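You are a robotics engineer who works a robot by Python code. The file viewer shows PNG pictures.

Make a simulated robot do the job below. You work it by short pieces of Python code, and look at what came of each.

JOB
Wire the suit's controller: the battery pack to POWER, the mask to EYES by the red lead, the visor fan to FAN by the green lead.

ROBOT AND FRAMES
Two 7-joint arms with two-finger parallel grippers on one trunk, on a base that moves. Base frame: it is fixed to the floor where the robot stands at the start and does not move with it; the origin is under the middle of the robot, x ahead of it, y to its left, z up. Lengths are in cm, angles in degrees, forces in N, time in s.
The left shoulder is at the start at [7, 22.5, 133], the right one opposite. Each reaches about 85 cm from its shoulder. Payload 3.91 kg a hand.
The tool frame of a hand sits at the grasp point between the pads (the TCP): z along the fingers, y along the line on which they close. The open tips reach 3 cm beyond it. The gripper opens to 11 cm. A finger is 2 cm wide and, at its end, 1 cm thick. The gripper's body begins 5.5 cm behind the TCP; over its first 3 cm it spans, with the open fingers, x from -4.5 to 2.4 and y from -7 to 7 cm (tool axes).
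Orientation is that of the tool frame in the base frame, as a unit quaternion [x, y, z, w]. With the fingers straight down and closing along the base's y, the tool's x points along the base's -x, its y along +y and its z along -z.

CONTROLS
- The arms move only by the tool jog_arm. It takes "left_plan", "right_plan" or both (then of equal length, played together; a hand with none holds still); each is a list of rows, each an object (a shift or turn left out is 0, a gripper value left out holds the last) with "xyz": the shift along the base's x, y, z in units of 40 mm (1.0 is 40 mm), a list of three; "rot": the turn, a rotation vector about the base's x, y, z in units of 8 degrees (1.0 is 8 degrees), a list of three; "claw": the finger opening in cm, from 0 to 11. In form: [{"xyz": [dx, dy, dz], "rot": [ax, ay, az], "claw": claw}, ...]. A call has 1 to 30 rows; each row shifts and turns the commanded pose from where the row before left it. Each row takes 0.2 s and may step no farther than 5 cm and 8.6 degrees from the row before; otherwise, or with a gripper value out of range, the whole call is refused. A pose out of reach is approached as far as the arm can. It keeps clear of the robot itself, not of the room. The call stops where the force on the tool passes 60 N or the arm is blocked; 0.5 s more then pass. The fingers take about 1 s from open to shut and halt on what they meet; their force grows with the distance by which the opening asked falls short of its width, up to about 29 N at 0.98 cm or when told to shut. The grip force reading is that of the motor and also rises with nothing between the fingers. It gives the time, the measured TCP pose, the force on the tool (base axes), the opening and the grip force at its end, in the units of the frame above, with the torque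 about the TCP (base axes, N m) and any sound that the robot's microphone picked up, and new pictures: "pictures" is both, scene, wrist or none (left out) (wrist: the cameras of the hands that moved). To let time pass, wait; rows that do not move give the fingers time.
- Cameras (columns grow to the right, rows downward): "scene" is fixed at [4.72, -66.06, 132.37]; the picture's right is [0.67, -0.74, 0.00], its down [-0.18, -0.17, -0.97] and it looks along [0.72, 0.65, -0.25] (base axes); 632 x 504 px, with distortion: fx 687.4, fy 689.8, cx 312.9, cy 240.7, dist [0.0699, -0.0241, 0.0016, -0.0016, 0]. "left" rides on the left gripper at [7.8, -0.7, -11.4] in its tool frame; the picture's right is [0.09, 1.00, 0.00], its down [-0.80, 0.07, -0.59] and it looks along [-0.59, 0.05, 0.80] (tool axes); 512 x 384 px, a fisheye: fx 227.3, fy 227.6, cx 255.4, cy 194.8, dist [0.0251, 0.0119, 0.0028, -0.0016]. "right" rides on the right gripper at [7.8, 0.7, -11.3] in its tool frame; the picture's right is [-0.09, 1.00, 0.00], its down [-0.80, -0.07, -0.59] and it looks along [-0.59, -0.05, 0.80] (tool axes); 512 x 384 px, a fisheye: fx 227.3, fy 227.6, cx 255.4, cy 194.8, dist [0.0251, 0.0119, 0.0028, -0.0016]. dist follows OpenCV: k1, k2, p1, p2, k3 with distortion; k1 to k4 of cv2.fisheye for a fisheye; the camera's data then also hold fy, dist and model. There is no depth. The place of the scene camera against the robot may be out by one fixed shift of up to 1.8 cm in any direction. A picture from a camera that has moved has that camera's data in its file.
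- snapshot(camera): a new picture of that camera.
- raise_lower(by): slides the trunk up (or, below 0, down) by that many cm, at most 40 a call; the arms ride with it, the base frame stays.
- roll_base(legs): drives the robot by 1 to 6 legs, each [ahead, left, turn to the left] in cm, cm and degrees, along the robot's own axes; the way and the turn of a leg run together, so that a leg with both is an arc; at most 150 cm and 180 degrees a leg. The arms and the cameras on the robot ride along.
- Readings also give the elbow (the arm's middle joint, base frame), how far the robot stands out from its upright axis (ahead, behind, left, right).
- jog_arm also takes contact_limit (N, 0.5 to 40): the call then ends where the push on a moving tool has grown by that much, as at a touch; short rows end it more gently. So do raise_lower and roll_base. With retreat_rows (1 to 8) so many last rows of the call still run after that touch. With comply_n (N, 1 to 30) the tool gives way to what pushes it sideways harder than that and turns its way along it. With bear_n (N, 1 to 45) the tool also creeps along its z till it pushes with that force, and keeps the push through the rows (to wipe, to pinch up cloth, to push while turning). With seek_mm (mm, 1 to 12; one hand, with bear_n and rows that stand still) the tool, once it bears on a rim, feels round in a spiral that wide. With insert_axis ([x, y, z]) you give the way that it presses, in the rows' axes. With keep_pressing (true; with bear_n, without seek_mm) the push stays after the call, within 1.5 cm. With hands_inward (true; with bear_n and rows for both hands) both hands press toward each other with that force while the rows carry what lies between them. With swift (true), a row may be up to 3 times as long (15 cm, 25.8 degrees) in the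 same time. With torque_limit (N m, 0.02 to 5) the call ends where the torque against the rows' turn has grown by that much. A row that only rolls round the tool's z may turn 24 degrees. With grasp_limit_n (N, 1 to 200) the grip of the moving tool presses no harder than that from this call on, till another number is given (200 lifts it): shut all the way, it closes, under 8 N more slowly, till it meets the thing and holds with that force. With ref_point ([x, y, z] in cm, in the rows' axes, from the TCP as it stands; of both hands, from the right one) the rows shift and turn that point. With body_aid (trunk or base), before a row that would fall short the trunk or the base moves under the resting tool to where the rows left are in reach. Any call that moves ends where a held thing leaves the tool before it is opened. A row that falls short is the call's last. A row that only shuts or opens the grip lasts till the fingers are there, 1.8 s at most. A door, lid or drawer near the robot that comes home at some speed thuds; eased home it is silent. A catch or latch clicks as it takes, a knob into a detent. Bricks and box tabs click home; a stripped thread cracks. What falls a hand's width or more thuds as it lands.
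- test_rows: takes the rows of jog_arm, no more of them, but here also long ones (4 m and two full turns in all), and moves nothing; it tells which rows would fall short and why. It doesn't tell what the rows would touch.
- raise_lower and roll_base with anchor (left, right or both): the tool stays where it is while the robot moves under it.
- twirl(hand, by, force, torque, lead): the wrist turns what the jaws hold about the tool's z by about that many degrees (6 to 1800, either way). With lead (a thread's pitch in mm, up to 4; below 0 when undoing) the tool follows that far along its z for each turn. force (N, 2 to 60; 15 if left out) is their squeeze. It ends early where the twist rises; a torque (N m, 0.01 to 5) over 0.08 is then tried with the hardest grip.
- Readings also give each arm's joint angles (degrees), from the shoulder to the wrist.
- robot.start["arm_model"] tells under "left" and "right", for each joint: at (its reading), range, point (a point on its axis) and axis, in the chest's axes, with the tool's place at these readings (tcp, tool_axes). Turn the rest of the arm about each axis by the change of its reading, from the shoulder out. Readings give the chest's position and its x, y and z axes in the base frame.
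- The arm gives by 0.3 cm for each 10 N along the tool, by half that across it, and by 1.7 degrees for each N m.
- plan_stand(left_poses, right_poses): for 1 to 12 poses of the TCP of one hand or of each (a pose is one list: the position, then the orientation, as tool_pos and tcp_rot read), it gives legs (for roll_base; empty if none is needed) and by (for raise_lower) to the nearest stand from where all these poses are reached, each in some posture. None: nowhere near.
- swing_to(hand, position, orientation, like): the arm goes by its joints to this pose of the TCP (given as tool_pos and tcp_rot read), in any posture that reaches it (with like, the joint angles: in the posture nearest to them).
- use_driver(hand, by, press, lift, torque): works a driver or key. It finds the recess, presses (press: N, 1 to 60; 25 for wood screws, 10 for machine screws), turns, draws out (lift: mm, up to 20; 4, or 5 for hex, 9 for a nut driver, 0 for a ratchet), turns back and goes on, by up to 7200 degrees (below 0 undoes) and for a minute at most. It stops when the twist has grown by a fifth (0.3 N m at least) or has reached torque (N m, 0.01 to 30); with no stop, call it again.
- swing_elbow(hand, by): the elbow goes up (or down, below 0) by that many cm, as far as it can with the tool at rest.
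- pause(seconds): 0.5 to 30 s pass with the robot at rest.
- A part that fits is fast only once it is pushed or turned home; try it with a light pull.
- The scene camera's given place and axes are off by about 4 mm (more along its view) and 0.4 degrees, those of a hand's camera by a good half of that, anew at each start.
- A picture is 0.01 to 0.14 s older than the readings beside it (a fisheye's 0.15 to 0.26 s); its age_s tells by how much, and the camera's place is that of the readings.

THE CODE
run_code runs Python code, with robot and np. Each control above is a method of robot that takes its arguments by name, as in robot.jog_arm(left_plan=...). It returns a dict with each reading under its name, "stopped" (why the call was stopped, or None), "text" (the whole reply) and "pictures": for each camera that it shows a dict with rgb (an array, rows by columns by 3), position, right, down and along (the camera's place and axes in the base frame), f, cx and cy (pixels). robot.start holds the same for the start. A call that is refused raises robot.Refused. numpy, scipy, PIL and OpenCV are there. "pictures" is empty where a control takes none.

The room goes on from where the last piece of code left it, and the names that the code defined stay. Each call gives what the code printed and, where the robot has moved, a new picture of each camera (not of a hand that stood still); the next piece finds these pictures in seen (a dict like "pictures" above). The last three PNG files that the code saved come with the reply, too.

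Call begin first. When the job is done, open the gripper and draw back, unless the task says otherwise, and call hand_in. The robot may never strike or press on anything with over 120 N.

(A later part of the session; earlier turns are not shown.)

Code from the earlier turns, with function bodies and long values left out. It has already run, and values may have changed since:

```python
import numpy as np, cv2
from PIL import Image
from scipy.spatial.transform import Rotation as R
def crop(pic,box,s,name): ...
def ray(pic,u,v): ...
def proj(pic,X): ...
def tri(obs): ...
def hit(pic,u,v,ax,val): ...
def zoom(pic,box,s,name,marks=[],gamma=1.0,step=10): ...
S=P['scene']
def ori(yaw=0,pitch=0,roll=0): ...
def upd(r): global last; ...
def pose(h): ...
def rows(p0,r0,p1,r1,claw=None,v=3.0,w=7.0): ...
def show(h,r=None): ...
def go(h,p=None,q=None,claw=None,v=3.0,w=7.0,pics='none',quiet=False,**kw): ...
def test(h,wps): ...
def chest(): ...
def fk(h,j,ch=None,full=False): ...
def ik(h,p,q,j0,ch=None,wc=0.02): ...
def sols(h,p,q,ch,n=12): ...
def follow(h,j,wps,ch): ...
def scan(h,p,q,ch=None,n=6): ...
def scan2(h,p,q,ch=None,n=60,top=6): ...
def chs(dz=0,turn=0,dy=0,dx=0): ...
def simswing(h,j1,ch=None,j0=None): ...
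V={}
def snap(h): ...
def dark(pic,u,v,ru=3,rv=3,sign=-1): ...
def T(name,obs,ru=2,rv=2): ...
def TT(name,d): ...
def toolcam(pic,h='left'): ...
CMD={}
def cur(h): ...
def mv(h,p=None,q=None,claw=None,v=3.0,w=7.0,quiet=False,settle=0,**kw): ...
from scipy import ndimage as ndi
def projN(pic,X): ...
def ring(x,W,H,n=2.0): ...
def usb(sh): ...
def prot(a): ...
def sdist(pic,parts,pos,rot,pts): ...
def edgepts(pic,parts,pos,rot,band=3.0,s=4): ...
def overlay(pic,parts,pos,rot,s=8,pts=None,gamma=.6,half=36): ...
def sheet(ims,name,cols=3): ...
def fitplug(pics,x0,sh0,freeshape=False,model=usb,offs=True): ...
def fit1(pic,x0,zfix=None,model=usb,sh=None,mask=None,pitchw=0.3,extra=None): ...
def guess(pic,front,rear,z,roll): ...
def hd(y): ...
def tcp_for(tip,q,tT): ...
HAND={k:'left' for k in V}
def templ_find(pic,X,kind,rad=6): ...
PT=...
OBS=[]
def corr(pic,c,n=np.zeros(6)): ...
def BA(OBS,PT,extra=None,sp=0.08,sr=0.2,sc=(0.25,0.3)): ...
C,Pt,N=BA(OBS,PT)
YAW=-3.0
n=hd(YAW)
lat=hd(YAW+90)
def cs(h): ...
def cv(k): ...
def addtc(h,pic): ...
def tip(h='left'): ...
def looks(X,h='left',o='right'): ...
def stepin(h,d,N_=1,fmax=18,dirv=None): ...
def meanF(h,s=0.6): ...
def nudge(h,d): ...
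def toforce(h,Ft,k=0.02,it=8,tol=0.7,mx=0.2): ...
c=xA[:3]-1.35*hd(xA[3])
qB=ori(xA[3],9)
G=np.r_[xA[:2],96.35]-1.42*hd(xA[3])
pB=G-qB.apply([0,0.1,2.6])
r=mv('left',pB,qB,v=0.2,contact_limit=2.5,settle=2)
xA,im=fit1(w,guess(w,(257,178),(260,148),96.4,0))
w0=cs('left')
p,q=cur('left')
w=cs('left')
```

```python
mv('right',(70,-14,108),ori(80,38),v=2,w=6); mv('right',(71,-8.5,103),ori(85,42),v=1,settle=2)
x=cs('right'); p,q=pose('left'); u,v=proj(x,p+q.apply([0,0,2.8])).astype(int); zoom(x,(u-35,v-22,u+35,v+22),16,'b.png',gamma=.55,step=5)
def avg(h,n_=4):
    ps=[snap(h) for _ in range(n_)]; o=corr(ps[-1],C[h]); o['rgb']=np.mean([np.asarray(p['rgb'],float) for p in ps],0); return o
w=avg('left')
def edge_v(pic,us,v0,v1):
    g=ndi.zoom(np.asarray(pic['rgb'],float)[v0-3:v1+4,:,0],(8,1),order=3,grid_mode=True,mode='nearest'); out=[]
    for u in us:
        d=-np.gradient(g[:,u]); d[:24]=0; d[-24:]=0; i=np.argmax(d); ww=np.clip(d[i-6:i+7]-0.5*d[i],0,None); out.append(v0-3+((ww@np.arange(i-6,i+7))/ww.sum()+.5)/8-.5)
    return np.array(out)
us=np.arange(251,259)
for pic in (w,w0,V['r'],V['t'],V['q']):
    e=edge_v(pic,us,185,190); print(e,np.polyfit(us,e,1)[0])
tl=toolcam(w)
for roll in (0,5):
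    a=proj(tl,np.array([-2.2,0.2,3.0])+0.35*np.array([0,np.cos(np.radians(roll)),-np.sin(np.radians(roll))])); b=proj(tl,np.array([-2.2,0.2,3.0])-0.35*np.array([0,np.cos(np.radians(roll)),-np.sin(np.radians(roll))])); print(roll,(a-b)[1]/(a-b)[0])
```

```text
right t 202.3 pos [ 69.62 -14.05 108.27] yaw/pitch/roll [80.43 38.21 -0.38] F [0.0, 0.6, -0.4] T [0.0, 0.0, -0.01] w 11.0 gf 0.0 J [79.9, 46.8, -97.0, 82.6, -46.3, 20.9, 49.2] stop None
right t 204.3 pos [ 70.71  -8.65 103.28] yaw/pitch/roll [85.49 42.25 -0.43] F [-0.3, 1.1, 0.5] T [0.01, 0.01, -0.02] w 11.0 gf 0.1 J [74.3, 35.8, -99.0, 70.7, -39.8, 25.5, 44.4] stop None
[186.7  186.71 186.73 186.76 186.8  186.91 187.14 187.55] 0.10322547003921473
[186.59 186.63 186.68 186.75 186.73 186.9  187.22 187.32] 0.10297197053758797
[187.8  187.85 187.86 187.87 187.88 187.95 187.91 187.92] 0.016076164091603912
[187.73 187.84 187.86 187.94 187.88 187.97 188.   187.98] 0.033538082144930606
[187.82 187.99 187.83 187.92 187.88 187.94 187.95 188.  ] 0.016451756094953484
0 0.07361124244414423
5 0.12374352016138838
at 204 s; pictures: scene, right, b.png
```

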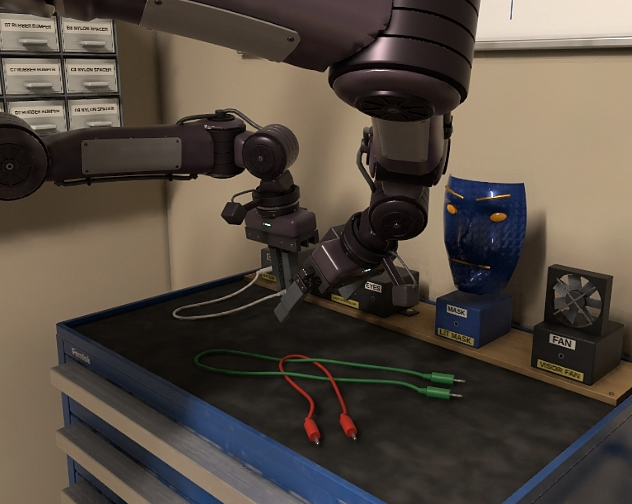

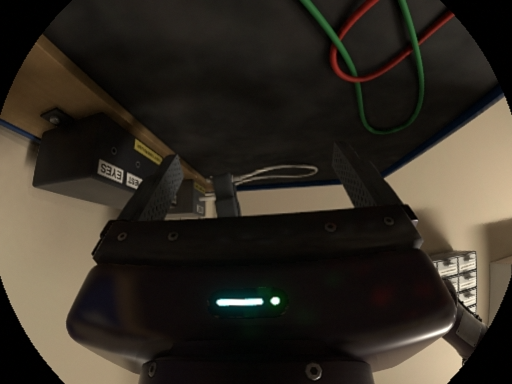

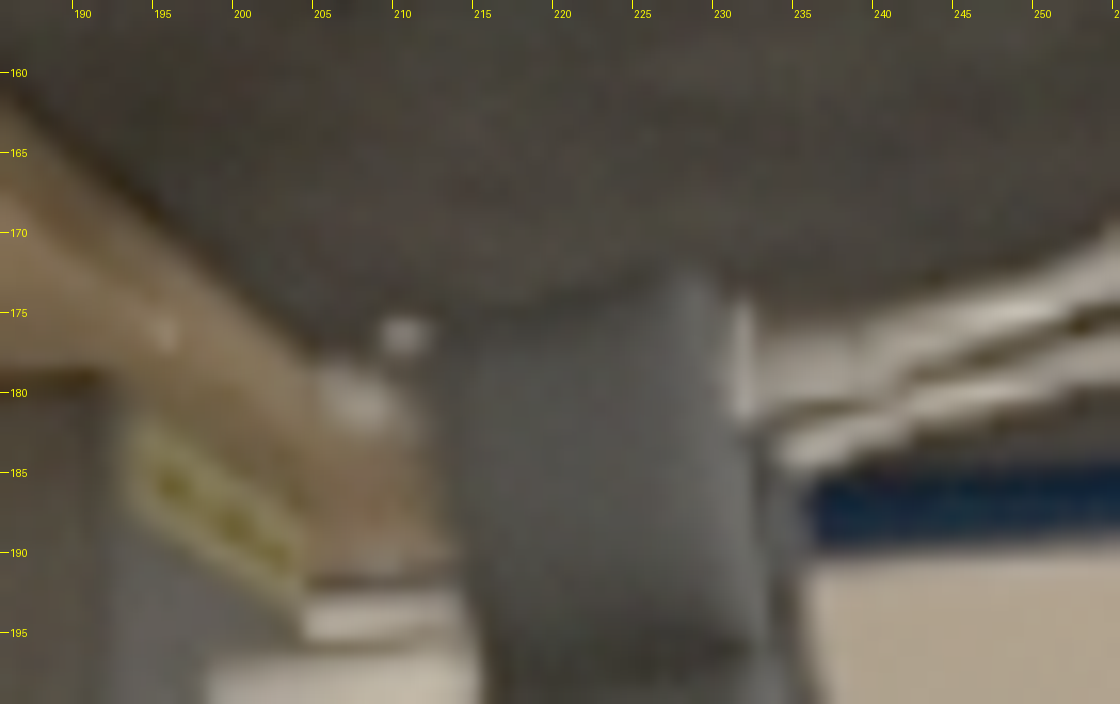

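```python
p,q=pose('left'); a=hit(x,204,180.2,1,2.9); b=hit(x,240,177.6,1,3.1); print(a,b,np.degrees(np.arctan2(a[2]-b[2],a[0]-b[0])),q.inv().apply(a-p))
tl=toolcam(w); tipT=hit(tl,254.7,186.9,2,2.98)+[0,0,0.1]; print(tipT)
qI=ori(YAW,8.8,-2)
mv('right',(69,-12,106),ori(70,40),v=1.5)
mv('left',tcp_for(PT['POW']-1.0*n+[0.15,0,-0.15],qI,tipT),qI,v=0.7,w=3,settle=3); print(tip())
w=avg('left'); zoom(w,(225,165,290,220),14,'a.png',[PT['POW']],gamma=.55,step=5)
f=templ_find(w,PT['POW'],'pow',5); print(f,proj(w,PT['POW']))
```

```text
[78.29  2.9  99.63] [73.98  3.1  99.67] -0.5764672548428612 [-2.12  0.04  3.11]
[-2.07 -0.11  3.08]
right t 205.7 pos [ 68.96 -12.   106.57] yaw/pitch/roll [70.4  39.82 -0.35] F [-0.3, 0.8, 0.4] T [0.02, -0.04, 0.0] w 11.0 gf 0.1 J [73.1, 48.7, -93.3, 88.6, -39.4, 10.5, 58.1] stop None
left t 208.3 pos [ 79.45   3.3  102.25] yaw/pitch/roll [-2.89  8.42 -1.86] F [-0.2, 0.5, -0.1] T [0.0, -0.02, -0.02] w 1.06 gf 24.9 J [54.4, -7.7, -18.9, 32.2, -40.0, -73.3, 54.8] stop None
[81.94  2.98 99.51]
(np.float64(253.4257477490437), np.float64(189.37146143029358), 0.13736160099506378) [251.18 194.37]
at 208 s; pictures: scene, right, left, a.png
```

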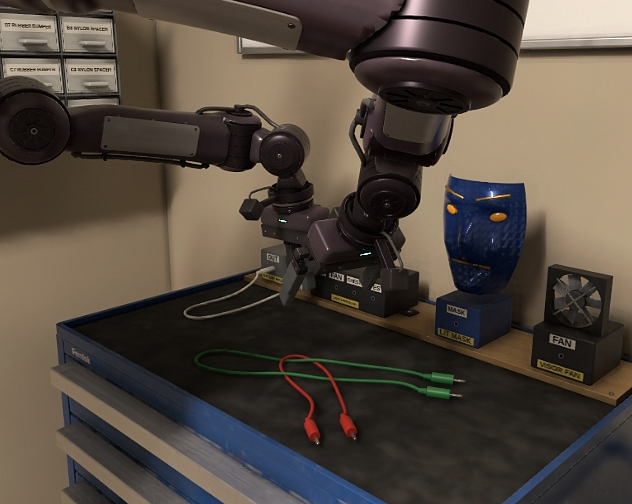

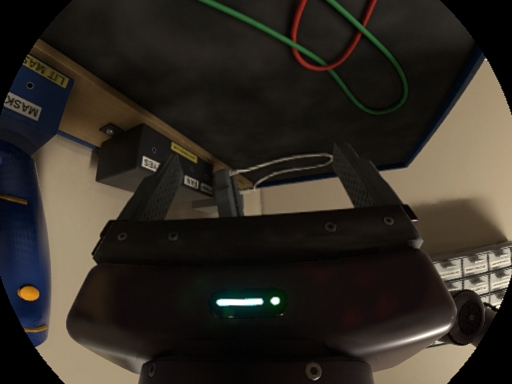

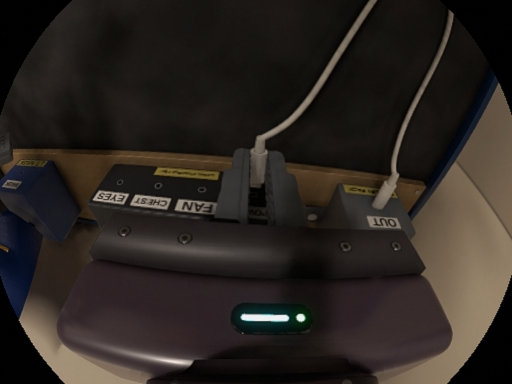

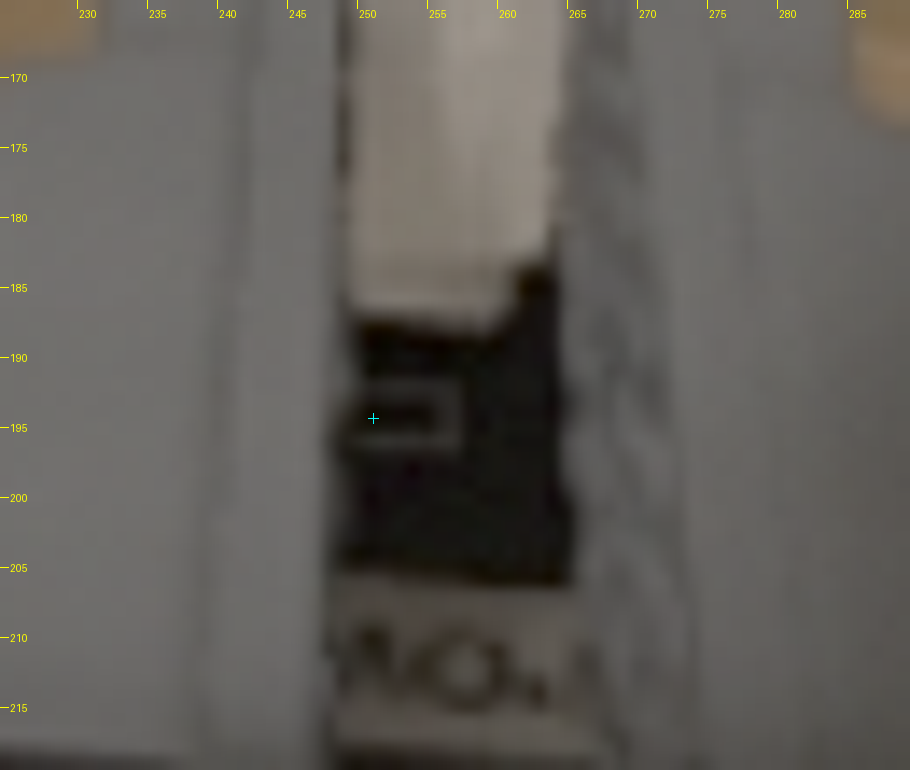

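```python
def tipW(pic,uv,rho,dz=-0.1):
    o,d=ray(pic,*uv); return o+rho*d+[0,0,dz]
def rel(X): return np.array([X@n,X@lat,X[2]])
def unrel(e): return e[0]*n+e[1]*lat+np.array([0,0,e[2]])
print('OUT then',rel(tipW(cv('w'),(255,187.8),17.1)-hit(cv('w'),255,189.3,0,83.3)))
sk=hit(w,250,194.1,0,82.8); e=rel(sk-tipW(w,(254.7,186.9),17.05)); print(sk,e)
p,q=cur('left'); mv('left',p+unrel(e-[0.35,0,0.05]),q,v=0.3,settle=3)
w=avg('left'); zoom(w,(225,165,290,220),14,'a.png',[PT['POW']],gamma=.55,step=5); print(rel(PT['POW']-tipW(w,(254.7,186.9),17.05)))
```

```text
OUT then [-0.34 -0.03  0.06]
[82.8  2.7 99.6] [ 0.76 -0.3   0.14]
left t 209.4 pos [ 79.97   2.88 102.29] yaw/pitch/roll [-2.89  8.42 -1.86] F [0.2, -0.6, -0.1] T [-0.05, 0.02, -0.01] w 1.06 gf 24.7 J [56.0, -8.4, -19.1, 29.5, -38.4, -72.5, 53.5] stop None
[ 0.16 -0.01 -0.01]
at 209 s; pictures: scene, left, a.png
```

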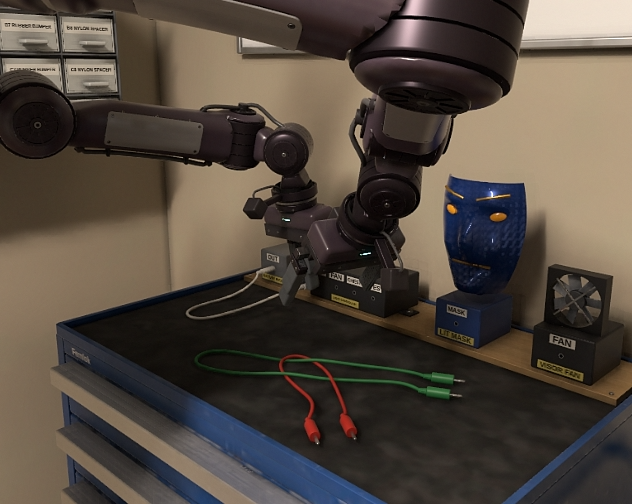

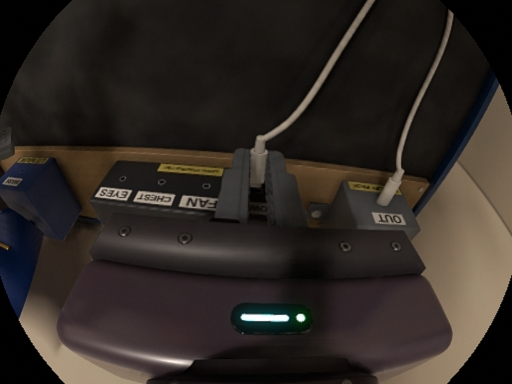

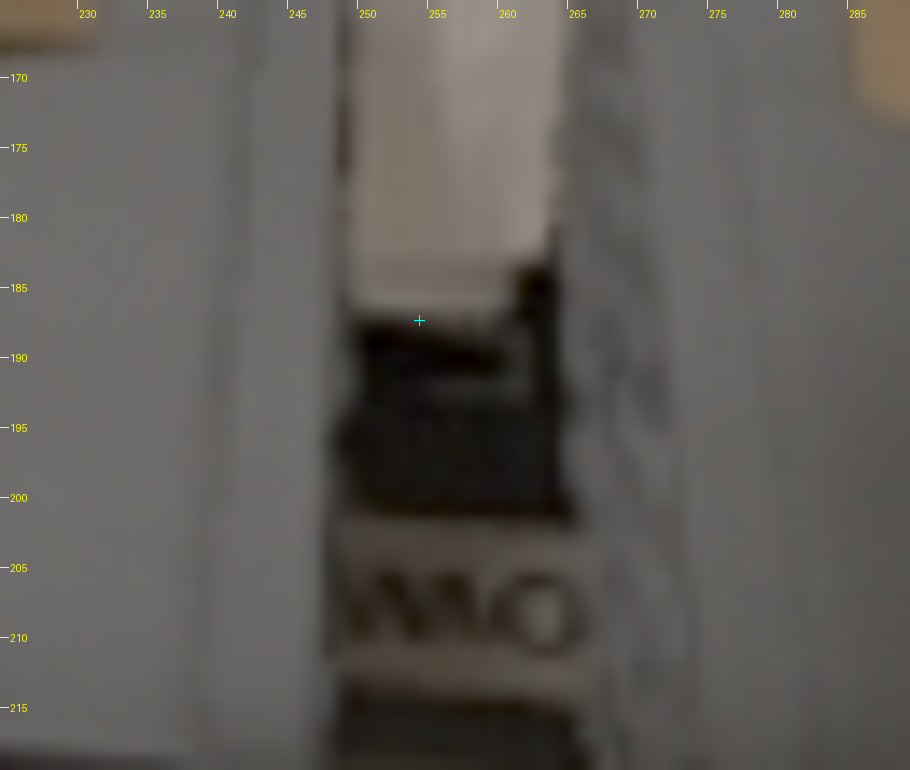

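```python
p,q=cur('left'); t0=tip(); print(t0)
r=mv('left',p+1.0*n+[0,0,0.04],q,v=0.06,contact_limit=4); print(tip(),rel(tip()-t0))
w=avg('left'); zoom(w,(225,165,290,220),14,'a.png',gamma=.55,step=5)
```

```text
[82.46  2.56 99.55]
left t 211.8 pos [ 80.29   2.8  102.41] yaw/pitch/roll [-2.89  8.31 -1.86] F [-2.2, 1.1, 0.4] T [0.04, 0.05, 0.05] w 1.06 gf 25.8 J [58.0, -9.1, -19.3, 25.9, -36.2, -71.0, 51.4] stop stopped in row 10 (left hand): the force on the tool changed by as much as was asked; the commanded pose now lies on the row's line, as far along as the tool got
   >> stopped in row 10 (left hand): the force on the tool changed by as much as was asked; the commanded pose now lies on the row's line, as far along as the tool got
[82.77  2.48 99.67] [ 0.32 -0.06  0.12]
at 212 s; pictures: scene, left, a.png
```

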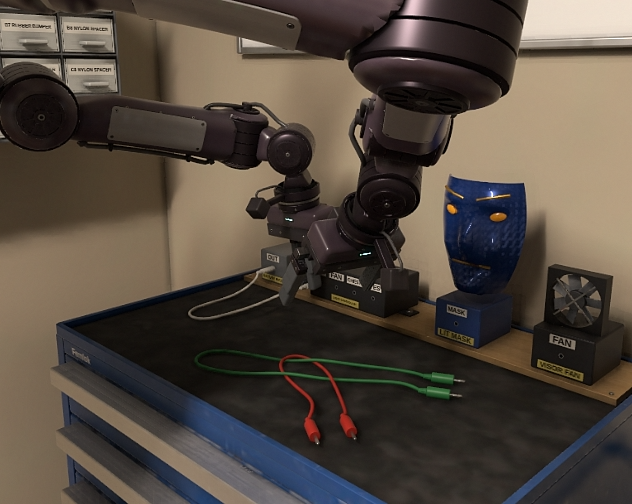

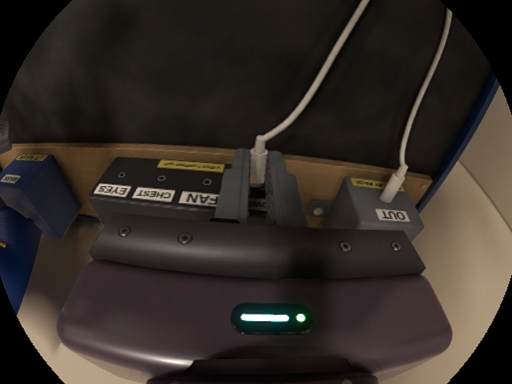

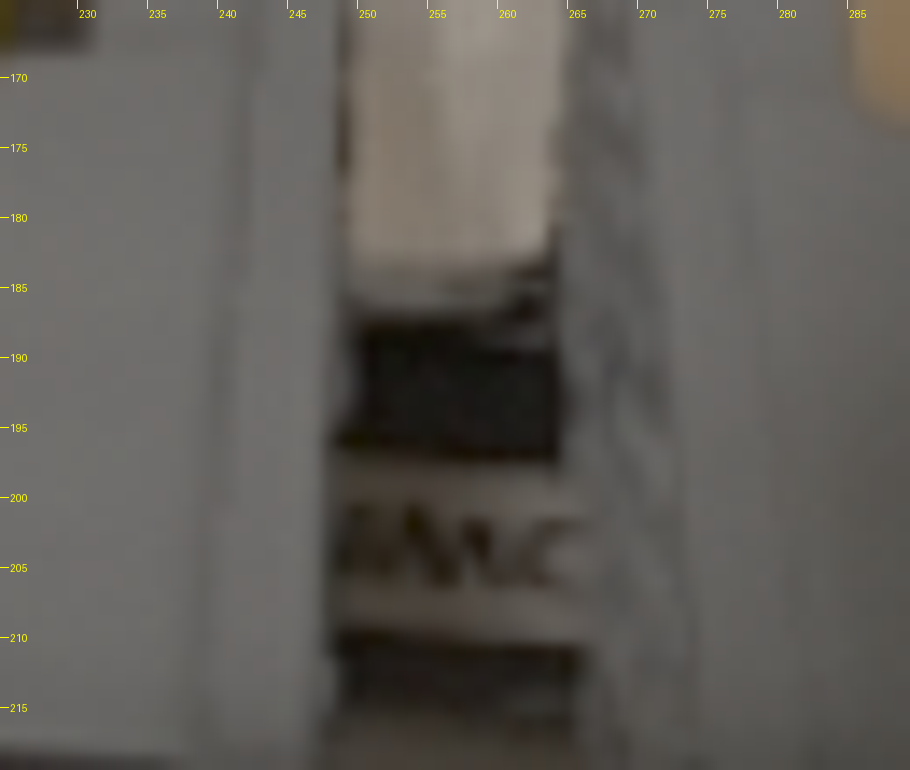

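```python
nudge('left',-0.12*n); nudge('left',0.12*lat); print(tip())
stepin('left',0.1,8,fmax=10)
w=avg('left'); zoom(w,(225,165,290,220),14,'a.png',gamma=.55,step=5)
```

```text
[82.7   2.67 99.62]
tip [82.75  2.56 99.56] F [-0.9 -0.2 -1.5] T [0.05, 0.04, 0.01] w 1.06 None []
tip [82.75  2.55 99.57] F [-1.3  0.5 -1.5] T [0.01, 0.08, 0.04] w 1.06 None []
tip [82.88  2.63 99.57] F [-2.4  0.5 -1.9] T [0.04, 0.07, 0.02] w 1.06 None []
tip [82.94  2.6  99.49] F [-2.7  0.6 -0.3] T [0.02, 0.08, 0.0] w 1.06 None []
tip [82.95  2.6  99.49] F [-4.3  1.1  1. ] T [0.05, 0.11, 0.02] w 1.06 None []
tip [83.08  2.52 99.54] F [-8.2  2.3  2. ] T [0.06, 0.18, 0.03] w 1.06 None []
tip [83.1   2.52 99.53] F [-7.7  1.5  1.4] T [0.03, 0.19, 0.07] w 1.06 None []
tip [83.06  2.66 99.58] F [-10.1   3.    3.4] T [0.07, 0.23, 0.05] w 1.06 None []
at 221 s; pictures: scene, left, a.png
```

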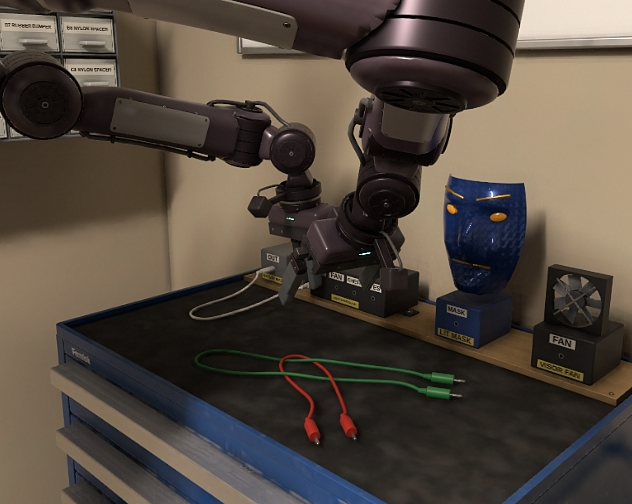

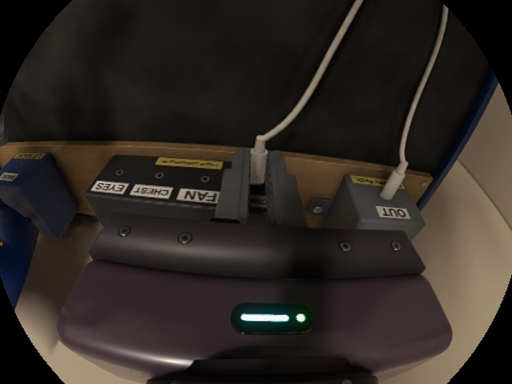

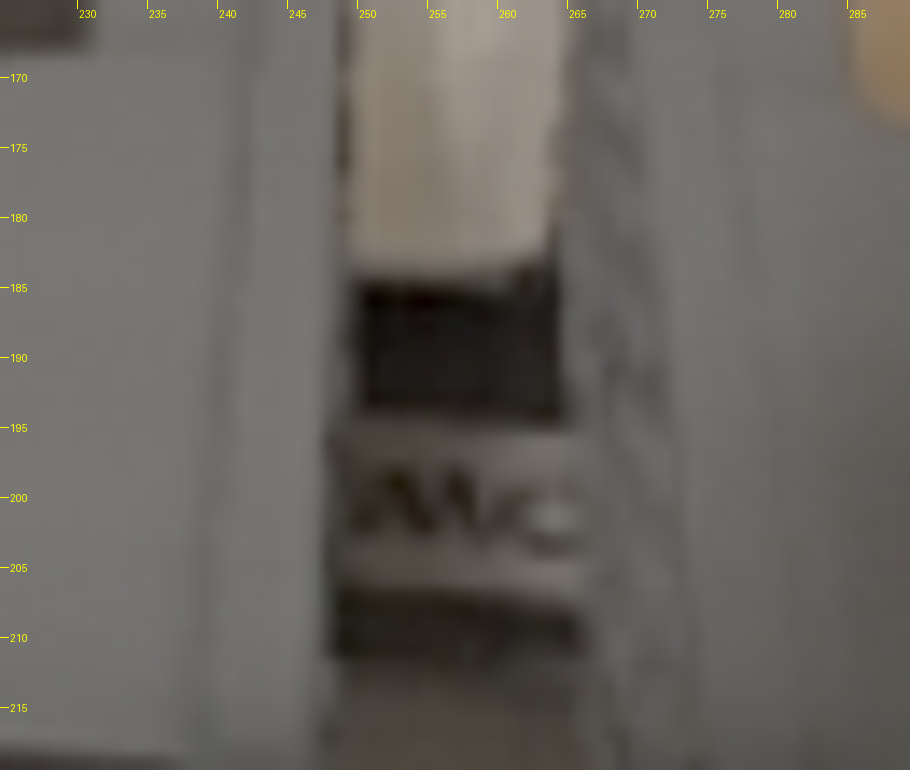

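```python
nudge('left',0.05*lat+[0,0,0.07])
stepin('left',0.1,10,fmax=19)
w=avg('left'); zoom(w,(225,165,290,220),14,'a.png',gamma=.55,step=5); show('left')
```

```text
tip [83.07  2.66 99.58] F [-9.6  2.7  0.6] T [0.06, 0.24, 0.07] w 1.06 None []
tip [83.4   2.47 99.58] F [-7.8  2.5  0.3] T [0.09, 0.19, 0.05] w 1.06 None []
tip [83.53  2.56 99.48] F [-9.2  0.7  0.1] T [-0.04, 0.23, 0.01] w 1.06 None []
tip [83.54  2.55 99.48] F [-11.5   1.4   1.1] T [0.02, 0.27, 0.02] w 1.06 None []
tip [83.53  2.55 99.47] F [-12.7   2.4   2.1] T [0.08, 0.27, 0.06] w 1.06 None []
tip [83.54  2.55 99.47] F [-15.5   3.1   2.6] T [0.08, 0.38, 0.07] w 1.06 None []
tip [83.54  2.56 99.47] F [-17.7   4.2   2.9] T [0.09, 0.42, 0.08] w 1.06 None []
tip [83.54  2.55 99.47] F [-18.1   3.4   1.8] T [0.05, 0.51, 0.07] w 1.06 None []
tip [83.54  2.55 99.47] F [-19.2   3.3   1.4] T [0.06, 0.48, 0.07] w 1.06 None []
left t 229.8 pos [ 81.12   2.86 102.27] yaw/pitch/roll [-3.07  7.03 -1.42] F [-19.2, 3.3, 1.4] T [0.06, 0.48, 0.07] w 1.06 gf 25.4 J [62.7, -12.4, -15.2, 15.9, -22.5, -70.2, 37.1] stop None
at 230 s; pictures: scene, left, a.png
```

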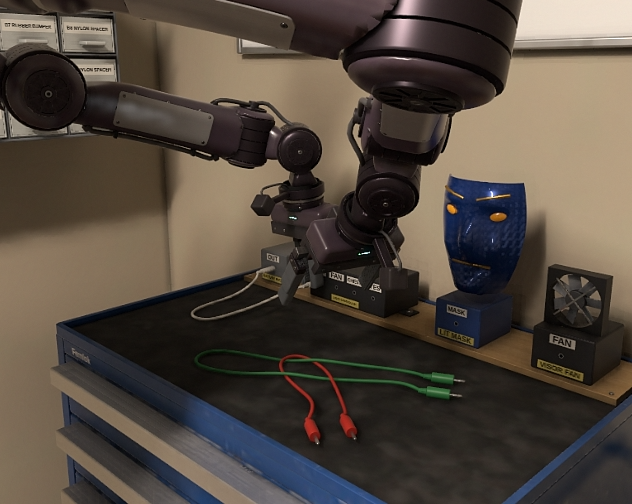

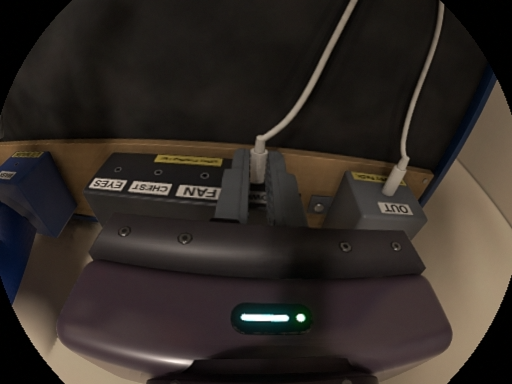

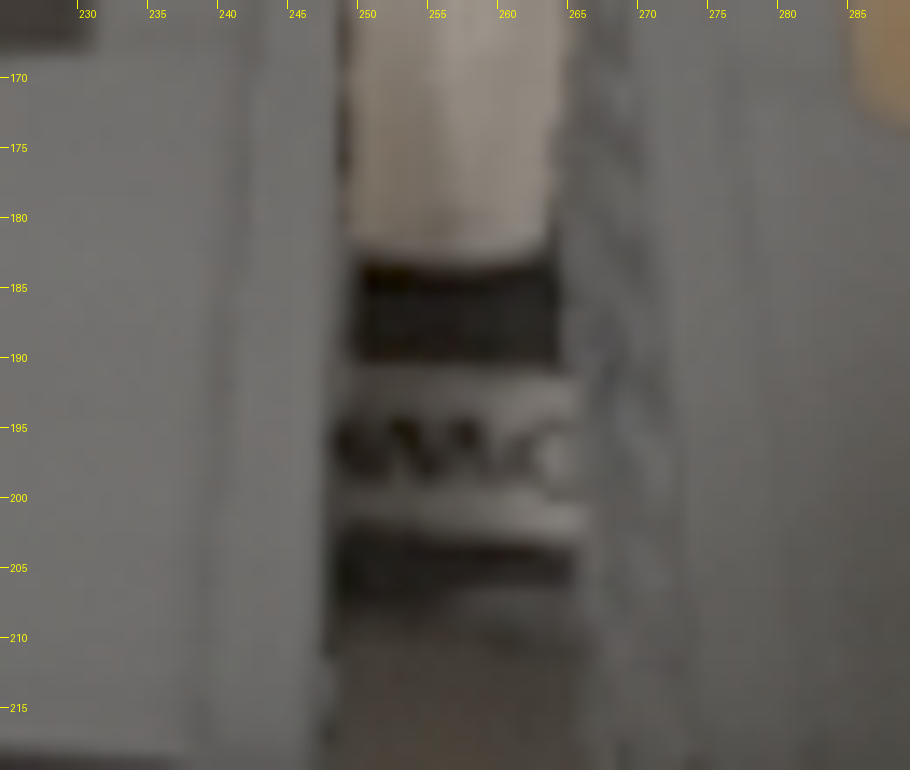

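```python
def unload(h,pull=2.0):
    for i in range(12):
        F=meanF(h,0.5); print('   tip',tip(h),'F',F); fa=F@n
        if fa>pull: break
        d=-n*np.clip((pull+1-fa)*0.025,0.04,0.2)+0.012*(F-fa*n); nudge(h,d)
    nudge(h,n*0.12); print('   tip',tip(h),'F',meanF(h,0.5)); CMD[h]=None
unload('left')
mv('left',claw=2.6,settle=4)
p,q=cur('left'); mv('left',p+[-1.0,0,4],q,v=1)
mv('left',(72,12,110),ori(0,20),v=2,claw=7,settle=2)
x=avg('right'); u,v=proj(x,PT['POW']).astype(int); zoom(x,(u-30,v-25,u+50,v+25),14,'b.png',gamma=.5,step=5)
w=cs('left'); zoom(w,(110,110,330,210),6,'a.png',gamma=.6)
```

```text
tip [83.54  2.55 99.47] F [-19.6   3.8   1.5]
   tip [83.55  2.54 99.48] F [-15.9   3.   -0.1]
   tip [83.55  2.55 99.48] F [-11.1   1.   -1.7]
   tip [83.54  2.55 99.48] F [-5.3  1.5 -2.4]
   tip [83.54  2.55 99.48] F [-3.1  0.  -2.4]
   tip [83.53  2.55 99.48] F [-0.2 -1.7 -2.2]
   tip [83.55  2.55 99.48] F [ 2.1 -2.5 -0.7]
   tip [83.54  2.56 99.48] F [-1.4 -1.4  2.3]
left t 242.1 pos [ 81.19   2.88 102.24] yaw/pitch/roll [-3.11  8.42 -1.72] F [1.0, -0.2, 0.9] T [-0.01, -0.01, 0.01] w 2.56 gf 0.0 J [57.6, -10.4, -16.6, 25.6, -27.5, -72.5, 42.2] stop None
left t 244.1 pos [ 79.93   3.1  106.37] yaw/pitch/roll [-3.11  8.42 -1.72] F [0.1, 0.5, -0.1] T [-0.01, 0.0, 0.03] w 2.56 gf 0.0 J [52.6, -9.8, -12.2, 40.4, -35.1, -83.4, 47.6] stop None
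left t 246.2 pos [ 71.92  12.25 110.07] yaw/pitch/roll [-0.45 19.7   0.08] F [0.5, 0.8, -0.6] T [0.01, 0.0, 0.0] w 6.98 gf 0.0 J [25.4, -5.4, -2.5, 88.7, -48.7, -96.6, 50.9] stop None
at 246 s; pictures: scene, left, b.png, a.png
```

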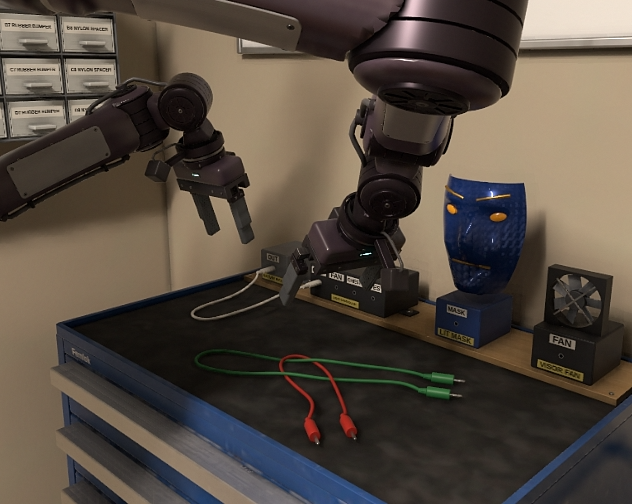

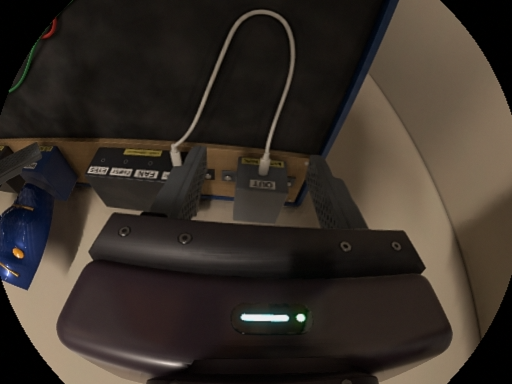

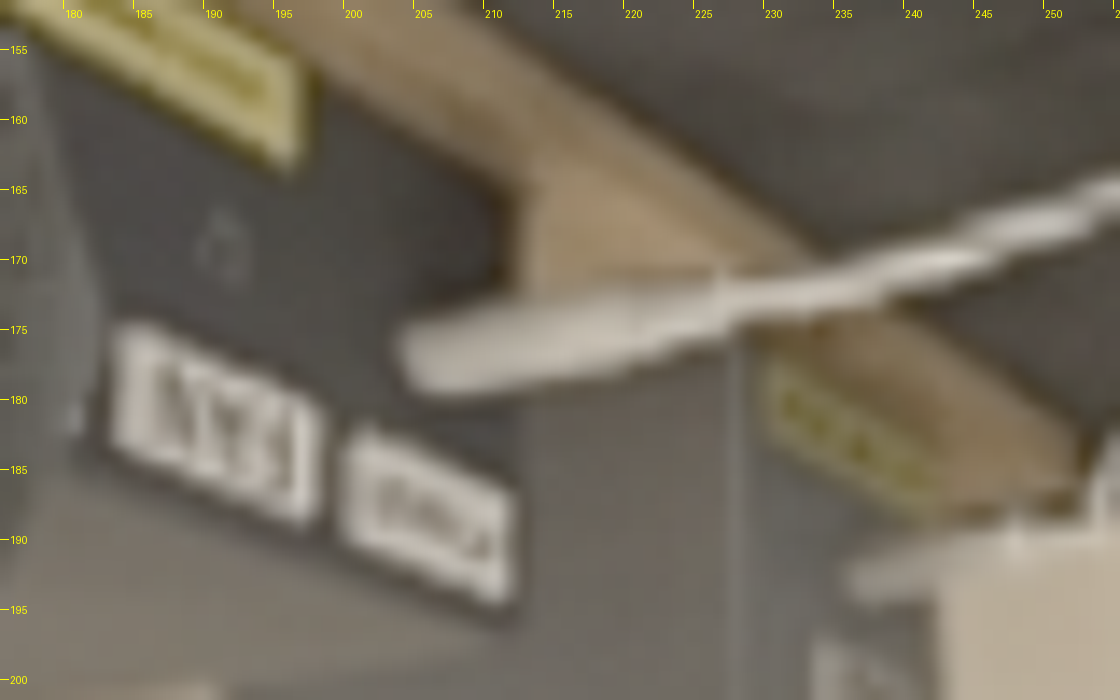

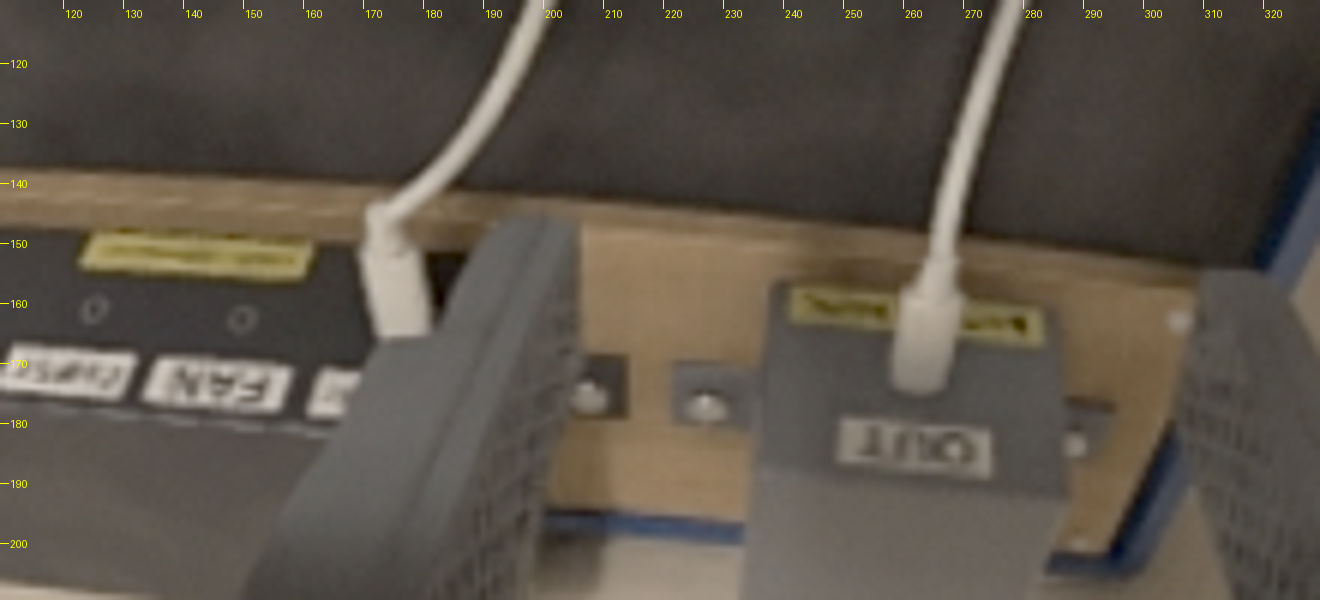

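```python
mv('left',(66,20,112),ori(0,25),v=2)
def keep(k,h): V[k]=snap(h); HAND[k]=h
V['R0']=snap('right'); HAND['R0']='right'
t=test('right',[((68,-20,106),ori(35,35)),((72,-22,104),ori(0,35)),((73,-37,103),ori(0,35)),((73,-29,108),ori(0,30))])
if 'every row' in t['text']:
    mv('right',(68,-20,106),ori(35,35),v=2,settle=1); keep('R1','right')
    mv('right',(72,-22,104),ori(0,35),v=2,settle=1); keep('R2','right')
    mv('right',(73,-37,103),ori(0,35),v=2,settle=1); keep('R3','right')
    mv('right',(70,-29,109),ori(0,30),v=2,settle=1); keep('R4','right')
    sheet([Image.fromarray(V[k]['rgb']) for k in ('R1','R2','R3','R4')],'a.png',2)
```

```text
left t 248.5 pos [ 65.89  20.19 112.01] yaw/pitch/roll [-0.14 24.96 -0.09] F [-1.2, -0.8, 0.2] T [-0.01, -0.04, 0.0] w 6.98 gf 0.2 J [11.7, -9.4, 10.8, 110.6, -48.4, -98.4, 35.2] stop None
7 every row is in reach
right t 250.1 pos [ 67.93 -19.84 106.07] yaw/pitch/roll [34.8  35.25 -0.06] F [0.6, -0.3, 0.0] T [-0.02, -0.02, 0.0] w 11.0 gf 0.1 J [67.1, 60.3, -88.5, 102.1, -37.4, -15.1, 85.1] stop None
right t 251.4 pos [ 72.13 -21.9  104.05] yaw/pitch/roll [-0.36 35.02 -0.01] F [0.7, -0.2, 1.0] T [-0.03, 0.0, -0.02] w 11.0 gf 0.1 J [64.0, 50.6, -85.4, 94.7, -42.1, -37.5, 115.7] stop None
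right t 253.6 pos [ 72.99 -37.13 102.86] yaw/pitch/roll [-0.11 35.28  0.03] F [0.0, -0.5, 0.4] T [0.02, -0.01, -0.01] w 11.0 gf 0.0 J [64.6, 64.1, -88.3, 86.7, -32.9, -19.8, 101.6] stop None
right t 255.2 pos [ 69.99 -28.85 108.98] yaw/pitch/roll [-0.2  30.02 -0.3 ] F [0.7, -0.1, -0.3] T [0.03, -0.01, 0.01] w 11.0 gf 0.0 J [69.9, 61.5, -82.5, 99.8, -54.7, -27.9, 117.9] stop None
at 255 s; pictures: scene, right, left, a.png
```

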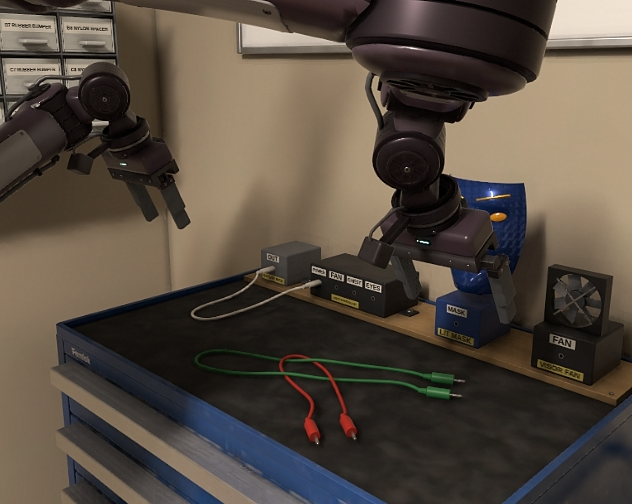

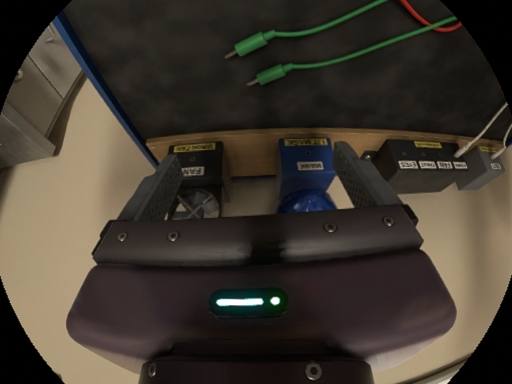

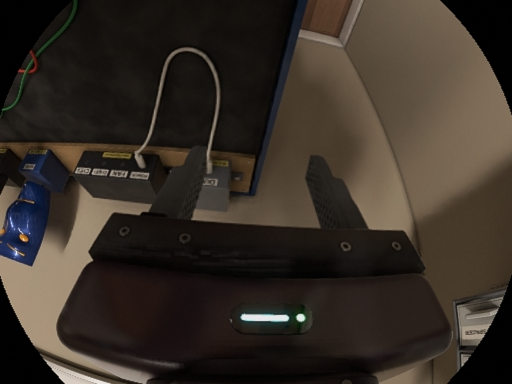

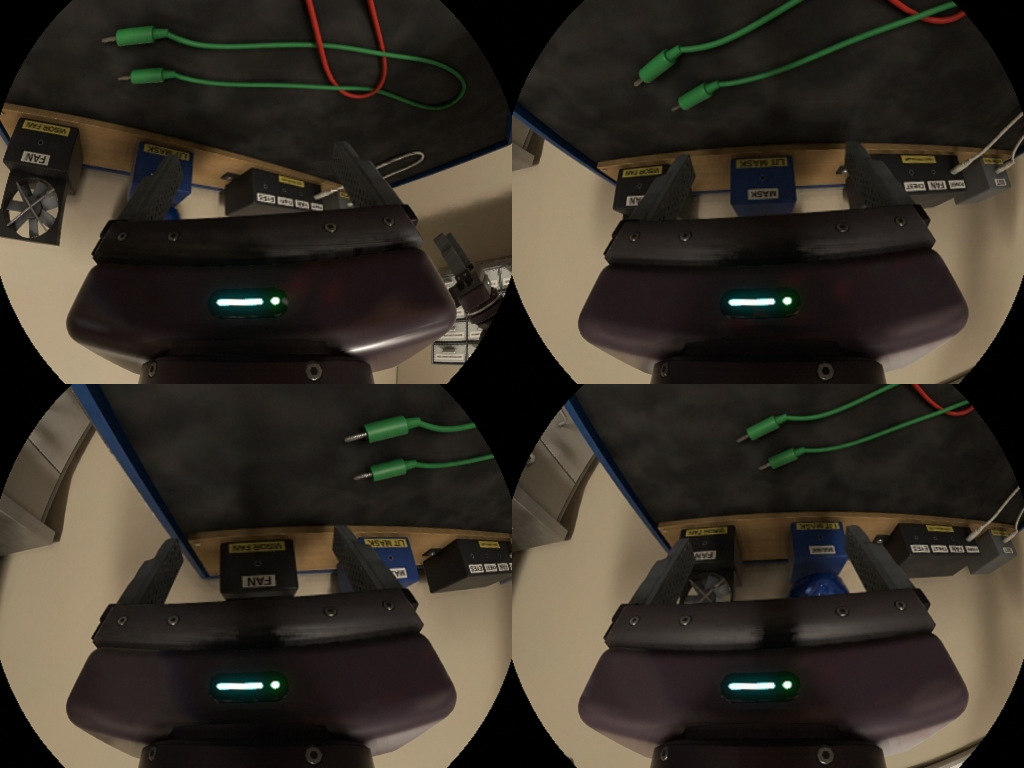

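```python
PT['MASK']=tri([(corr(V['R2'],C['right']),250,178),(corr(V['R0'],C['right']),30,85)])[0]
PT['VF']=tri([(corr(V['R3'],C['right']),258,180),(corr(V['R1'],C['right']),39,143)])[0]
print(PT['MASK'],PT['VF'])
for k in ('R0','R1','R2','R3','R4','a','b','c','d','r','v'):
    for nme in ('MASK','VF','EYE','CH','FAN'):
        if any(o[0]==k and o[1]==nme for o in OBS): continue
        pc=corr(V[k],C[HAND[k]]); f=templ_find(pc,PT[nme],'round',4)
        if f and f[2]>0.72: OBS.append((k,nme,f[0],f[1])); print(k,nme,np.round(f,2),np.round(np.array(f[:2])-proj(pc,PT[nme]),1))
C,Pt,N=BA(OBS,PT); PT.update(Pt)
zoom(V['R0'],(0,60,90,360),4,'a.png',gamma=.6); zoom(V['a'],(0,120,110,310),6,'b.png',gamma=.6); zoom(S,(430,165,540,305),8,'c.png',gamma=.6)
```

```text
[ 79.63 -22.79 100.67] [ 79.12 -37.23 100.44]
R0 MASK [29.07 84.89  0.81] [-0.5  1. ]
R0 EYE [153.49 149.88   0.74] [-0.8 -1.5]
R1 VF [ 40.05 142.11   0.88] [ 1.2 -1.5]
R2 MASK [249.94 177.49   0.85] [-0.8 -1. ]
R3 CH [486.05 171.16   0.8 ] [-2.5  0.2]
R4 FAN [440.14 154.42   0.8 ] [-2.  -0.5]
a EYE [125.4  148.73   0.75] [-2.2  0. ]
{'left': array([ 0.04,  0.04,  0.43,  0.03, -0.24, -0.02]), 'right': array([ 0.1 ,  0.51,  0.22, -0.09,  0.05, -0.06])}
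{'CH': array([82.39, -4.74, 99.64]), 'EYE': array([82.18, -8.44, 99.68]), 'FAN': array([82.61, -1.04, 99.63]), 'MASK': array([ 80.85, -22.89, 100.06]), 'OUT': array([83.29, 13.71, 99.65]), 'POW': array([82.8 ,  2.78, 99.63]), 'VF': array([ 80.01, -37.74,  99.81])}
px rms 0.06371649670176946 view noise [0.03 0.08 0.03 0.07 0.04 0.24]
at 255 s; pictures: a.png, b.png, c.png
```

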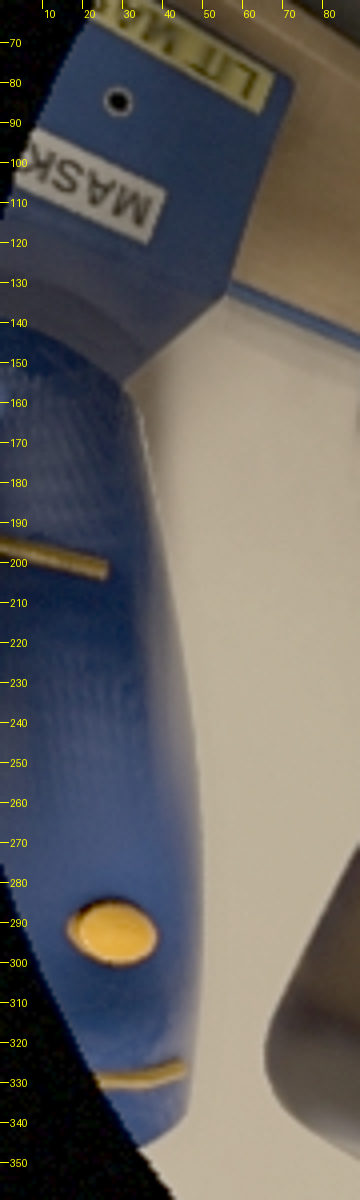

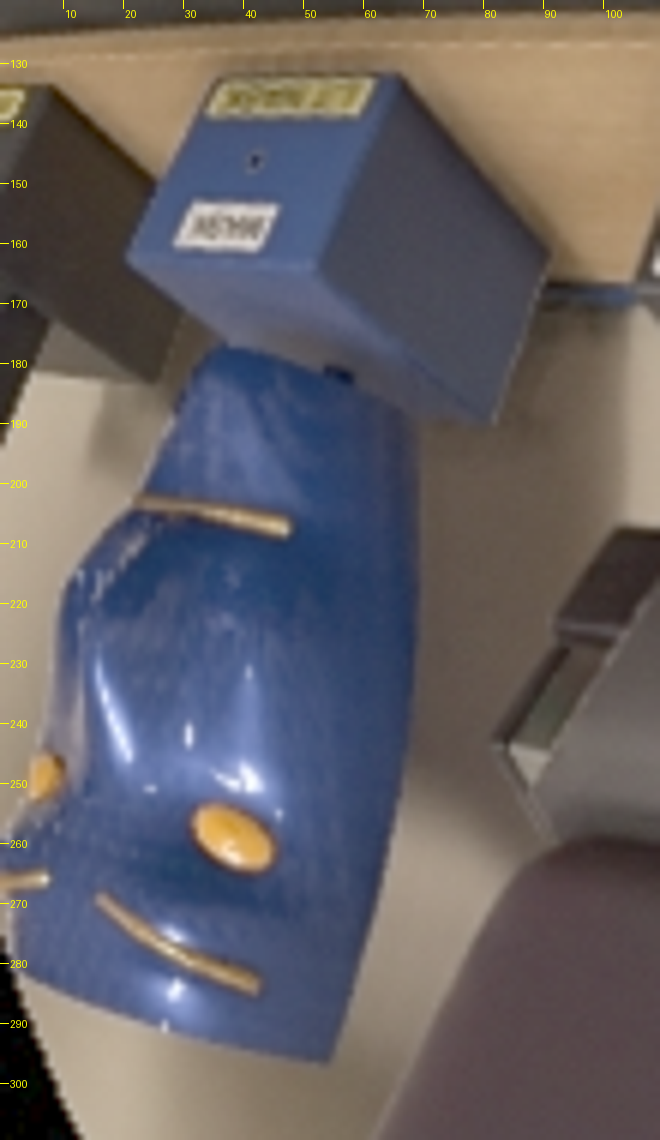

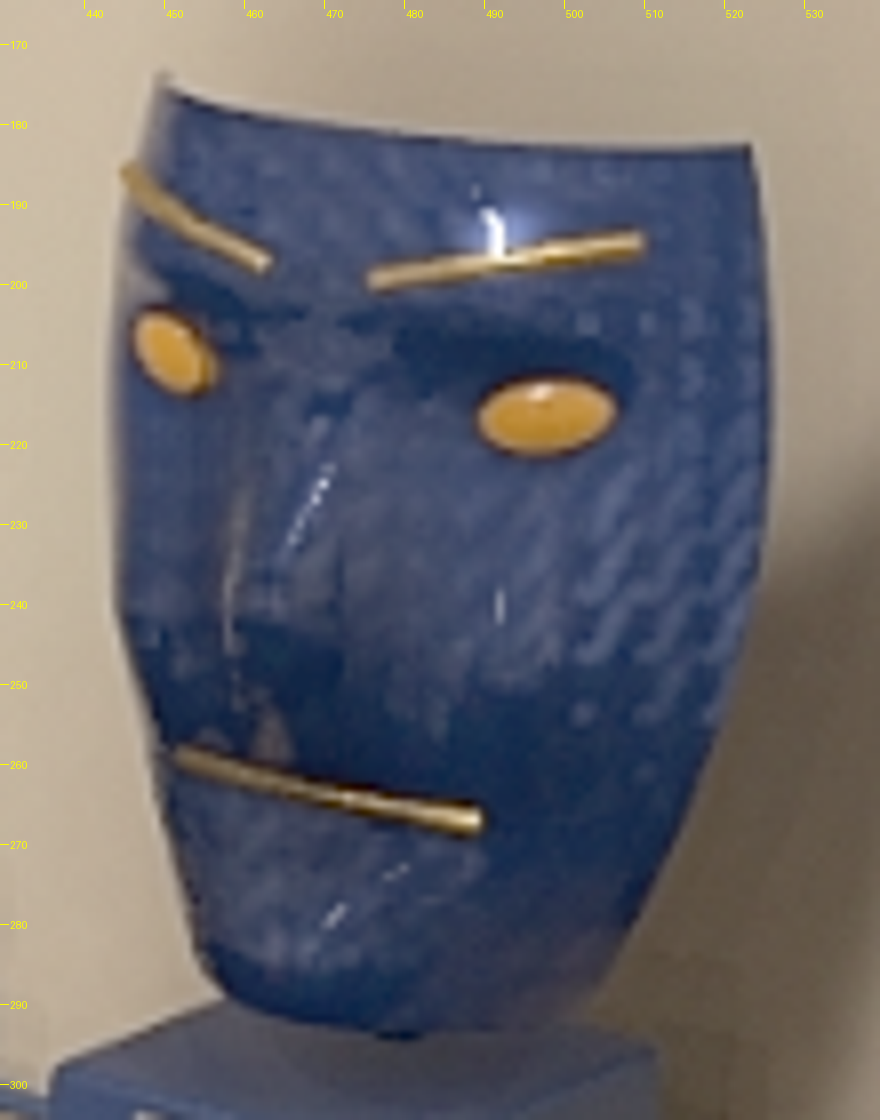

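```python
PT['MASK']=np.array([81.4,-23,99.65]); PT['VF']=np.array([80.65,-37.75,99.65])
for k in ('R0','R1','R2','R3','R4','a','b','c','d','r','v'):
    for nme in ('MASK','VF'):
        if any(o[0]==k and o[1]==nme for o in OBS): continue
        pc=corr(V[k],C[HAND[k]]); f=templ_find(pc,PT[nme],'round',4)
        if f and f[2]>0.58: OBS.append((k,nme,f[0],f[1])); print(k,nme,np.round(f,2),np.round(np.array(f[:2])-proj(pc,PT[nme]),1))
C,Pt,N=BA(OBS,PT); PT.update(Pt)
a=cv('a'); ym=PT['MASK'][1]
for uv in ((9.5,218),(10,230),(15,209),(22,202),(33,178),(3,280)): print(uv,hit(a,*uv,1,ym))
print('mouth end',tri([(a,47,207),(cv('R0'),25,202)]),'eye',tri([(a,38,259),(cv('R0'),27.5,293)]),'brow',tri([(a,42,284),(cv('R0'),44.5,326.5)]))
zoom(V['R1'],(0,110,110,260),6,'a.png',gamma=.6)
```

```text
R2 VF [127.05 185.29   0.73] [2.5 0. ]
R3 MASK [390.16 173.28   0.87] [1. 1.]
R4 MASK [307.86 152.99   0.78] [ 1.  -0.5]
a MASK [ 41.96 146.48   0.74] [-1.2  0.8]
c MASK [ 42.76 171.33   0.85] [1.5 1. ]
d MASK [ 53.57 164.6    0.72] [1.  0.8]
{'left': array([ 0.05,  0.06,  0.41,  0.02, -0.27,  0.04]), 'right': array([ 0.12,  0.5 ,  0.19, -0.12,  0.02, -0.11])}
{'CH': array([82.38, -4.76, 99.65]), 'EYE': array([82.16, -8.46, 99.68]), 'FAN': array([82.61, -1.06, 99.63]), 'MASK': array([ 81.35, -22.89,  99.73]), 'OUT': array([83.29, 13.7 , 99.66]), 'POW': array([82.8 ,  2.77, 99.64]), 'VF': array([ 83.14, -39.28,  98.44])}
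px rms 0.06765848391130001 view noise [0.03 0.08 0.04 0.07 0.05 0.23]
(9.5, 218) [ 80.64 -22.89 110.57]
(10, 230) [ 81.26 -22.89 111.94]
(15, 209) [ 81.05 -22.89 109.22]
(22, 202) [ 81.79 -22.89 107.97]
(33, 178) [ 82.15 -22.89 104.3 ]
(3, 280) [ 81.9  -22.89 118.22]
mouth end (array([ 84.23, -20.24, 107.48]), [array([-0.,  0.]), array([ 0., -0.])]) eye (array([ 84.48, -19.63, 114.4 ]), [array([ 0.1, -0.2]), array([-0. ,  0.4])]) brow (array([ 84.79, -18.34, 117.31]), [array([ 0.2, -0.4]), array([0.1, 0.7])])
at 255 s; pictures: a.png
```

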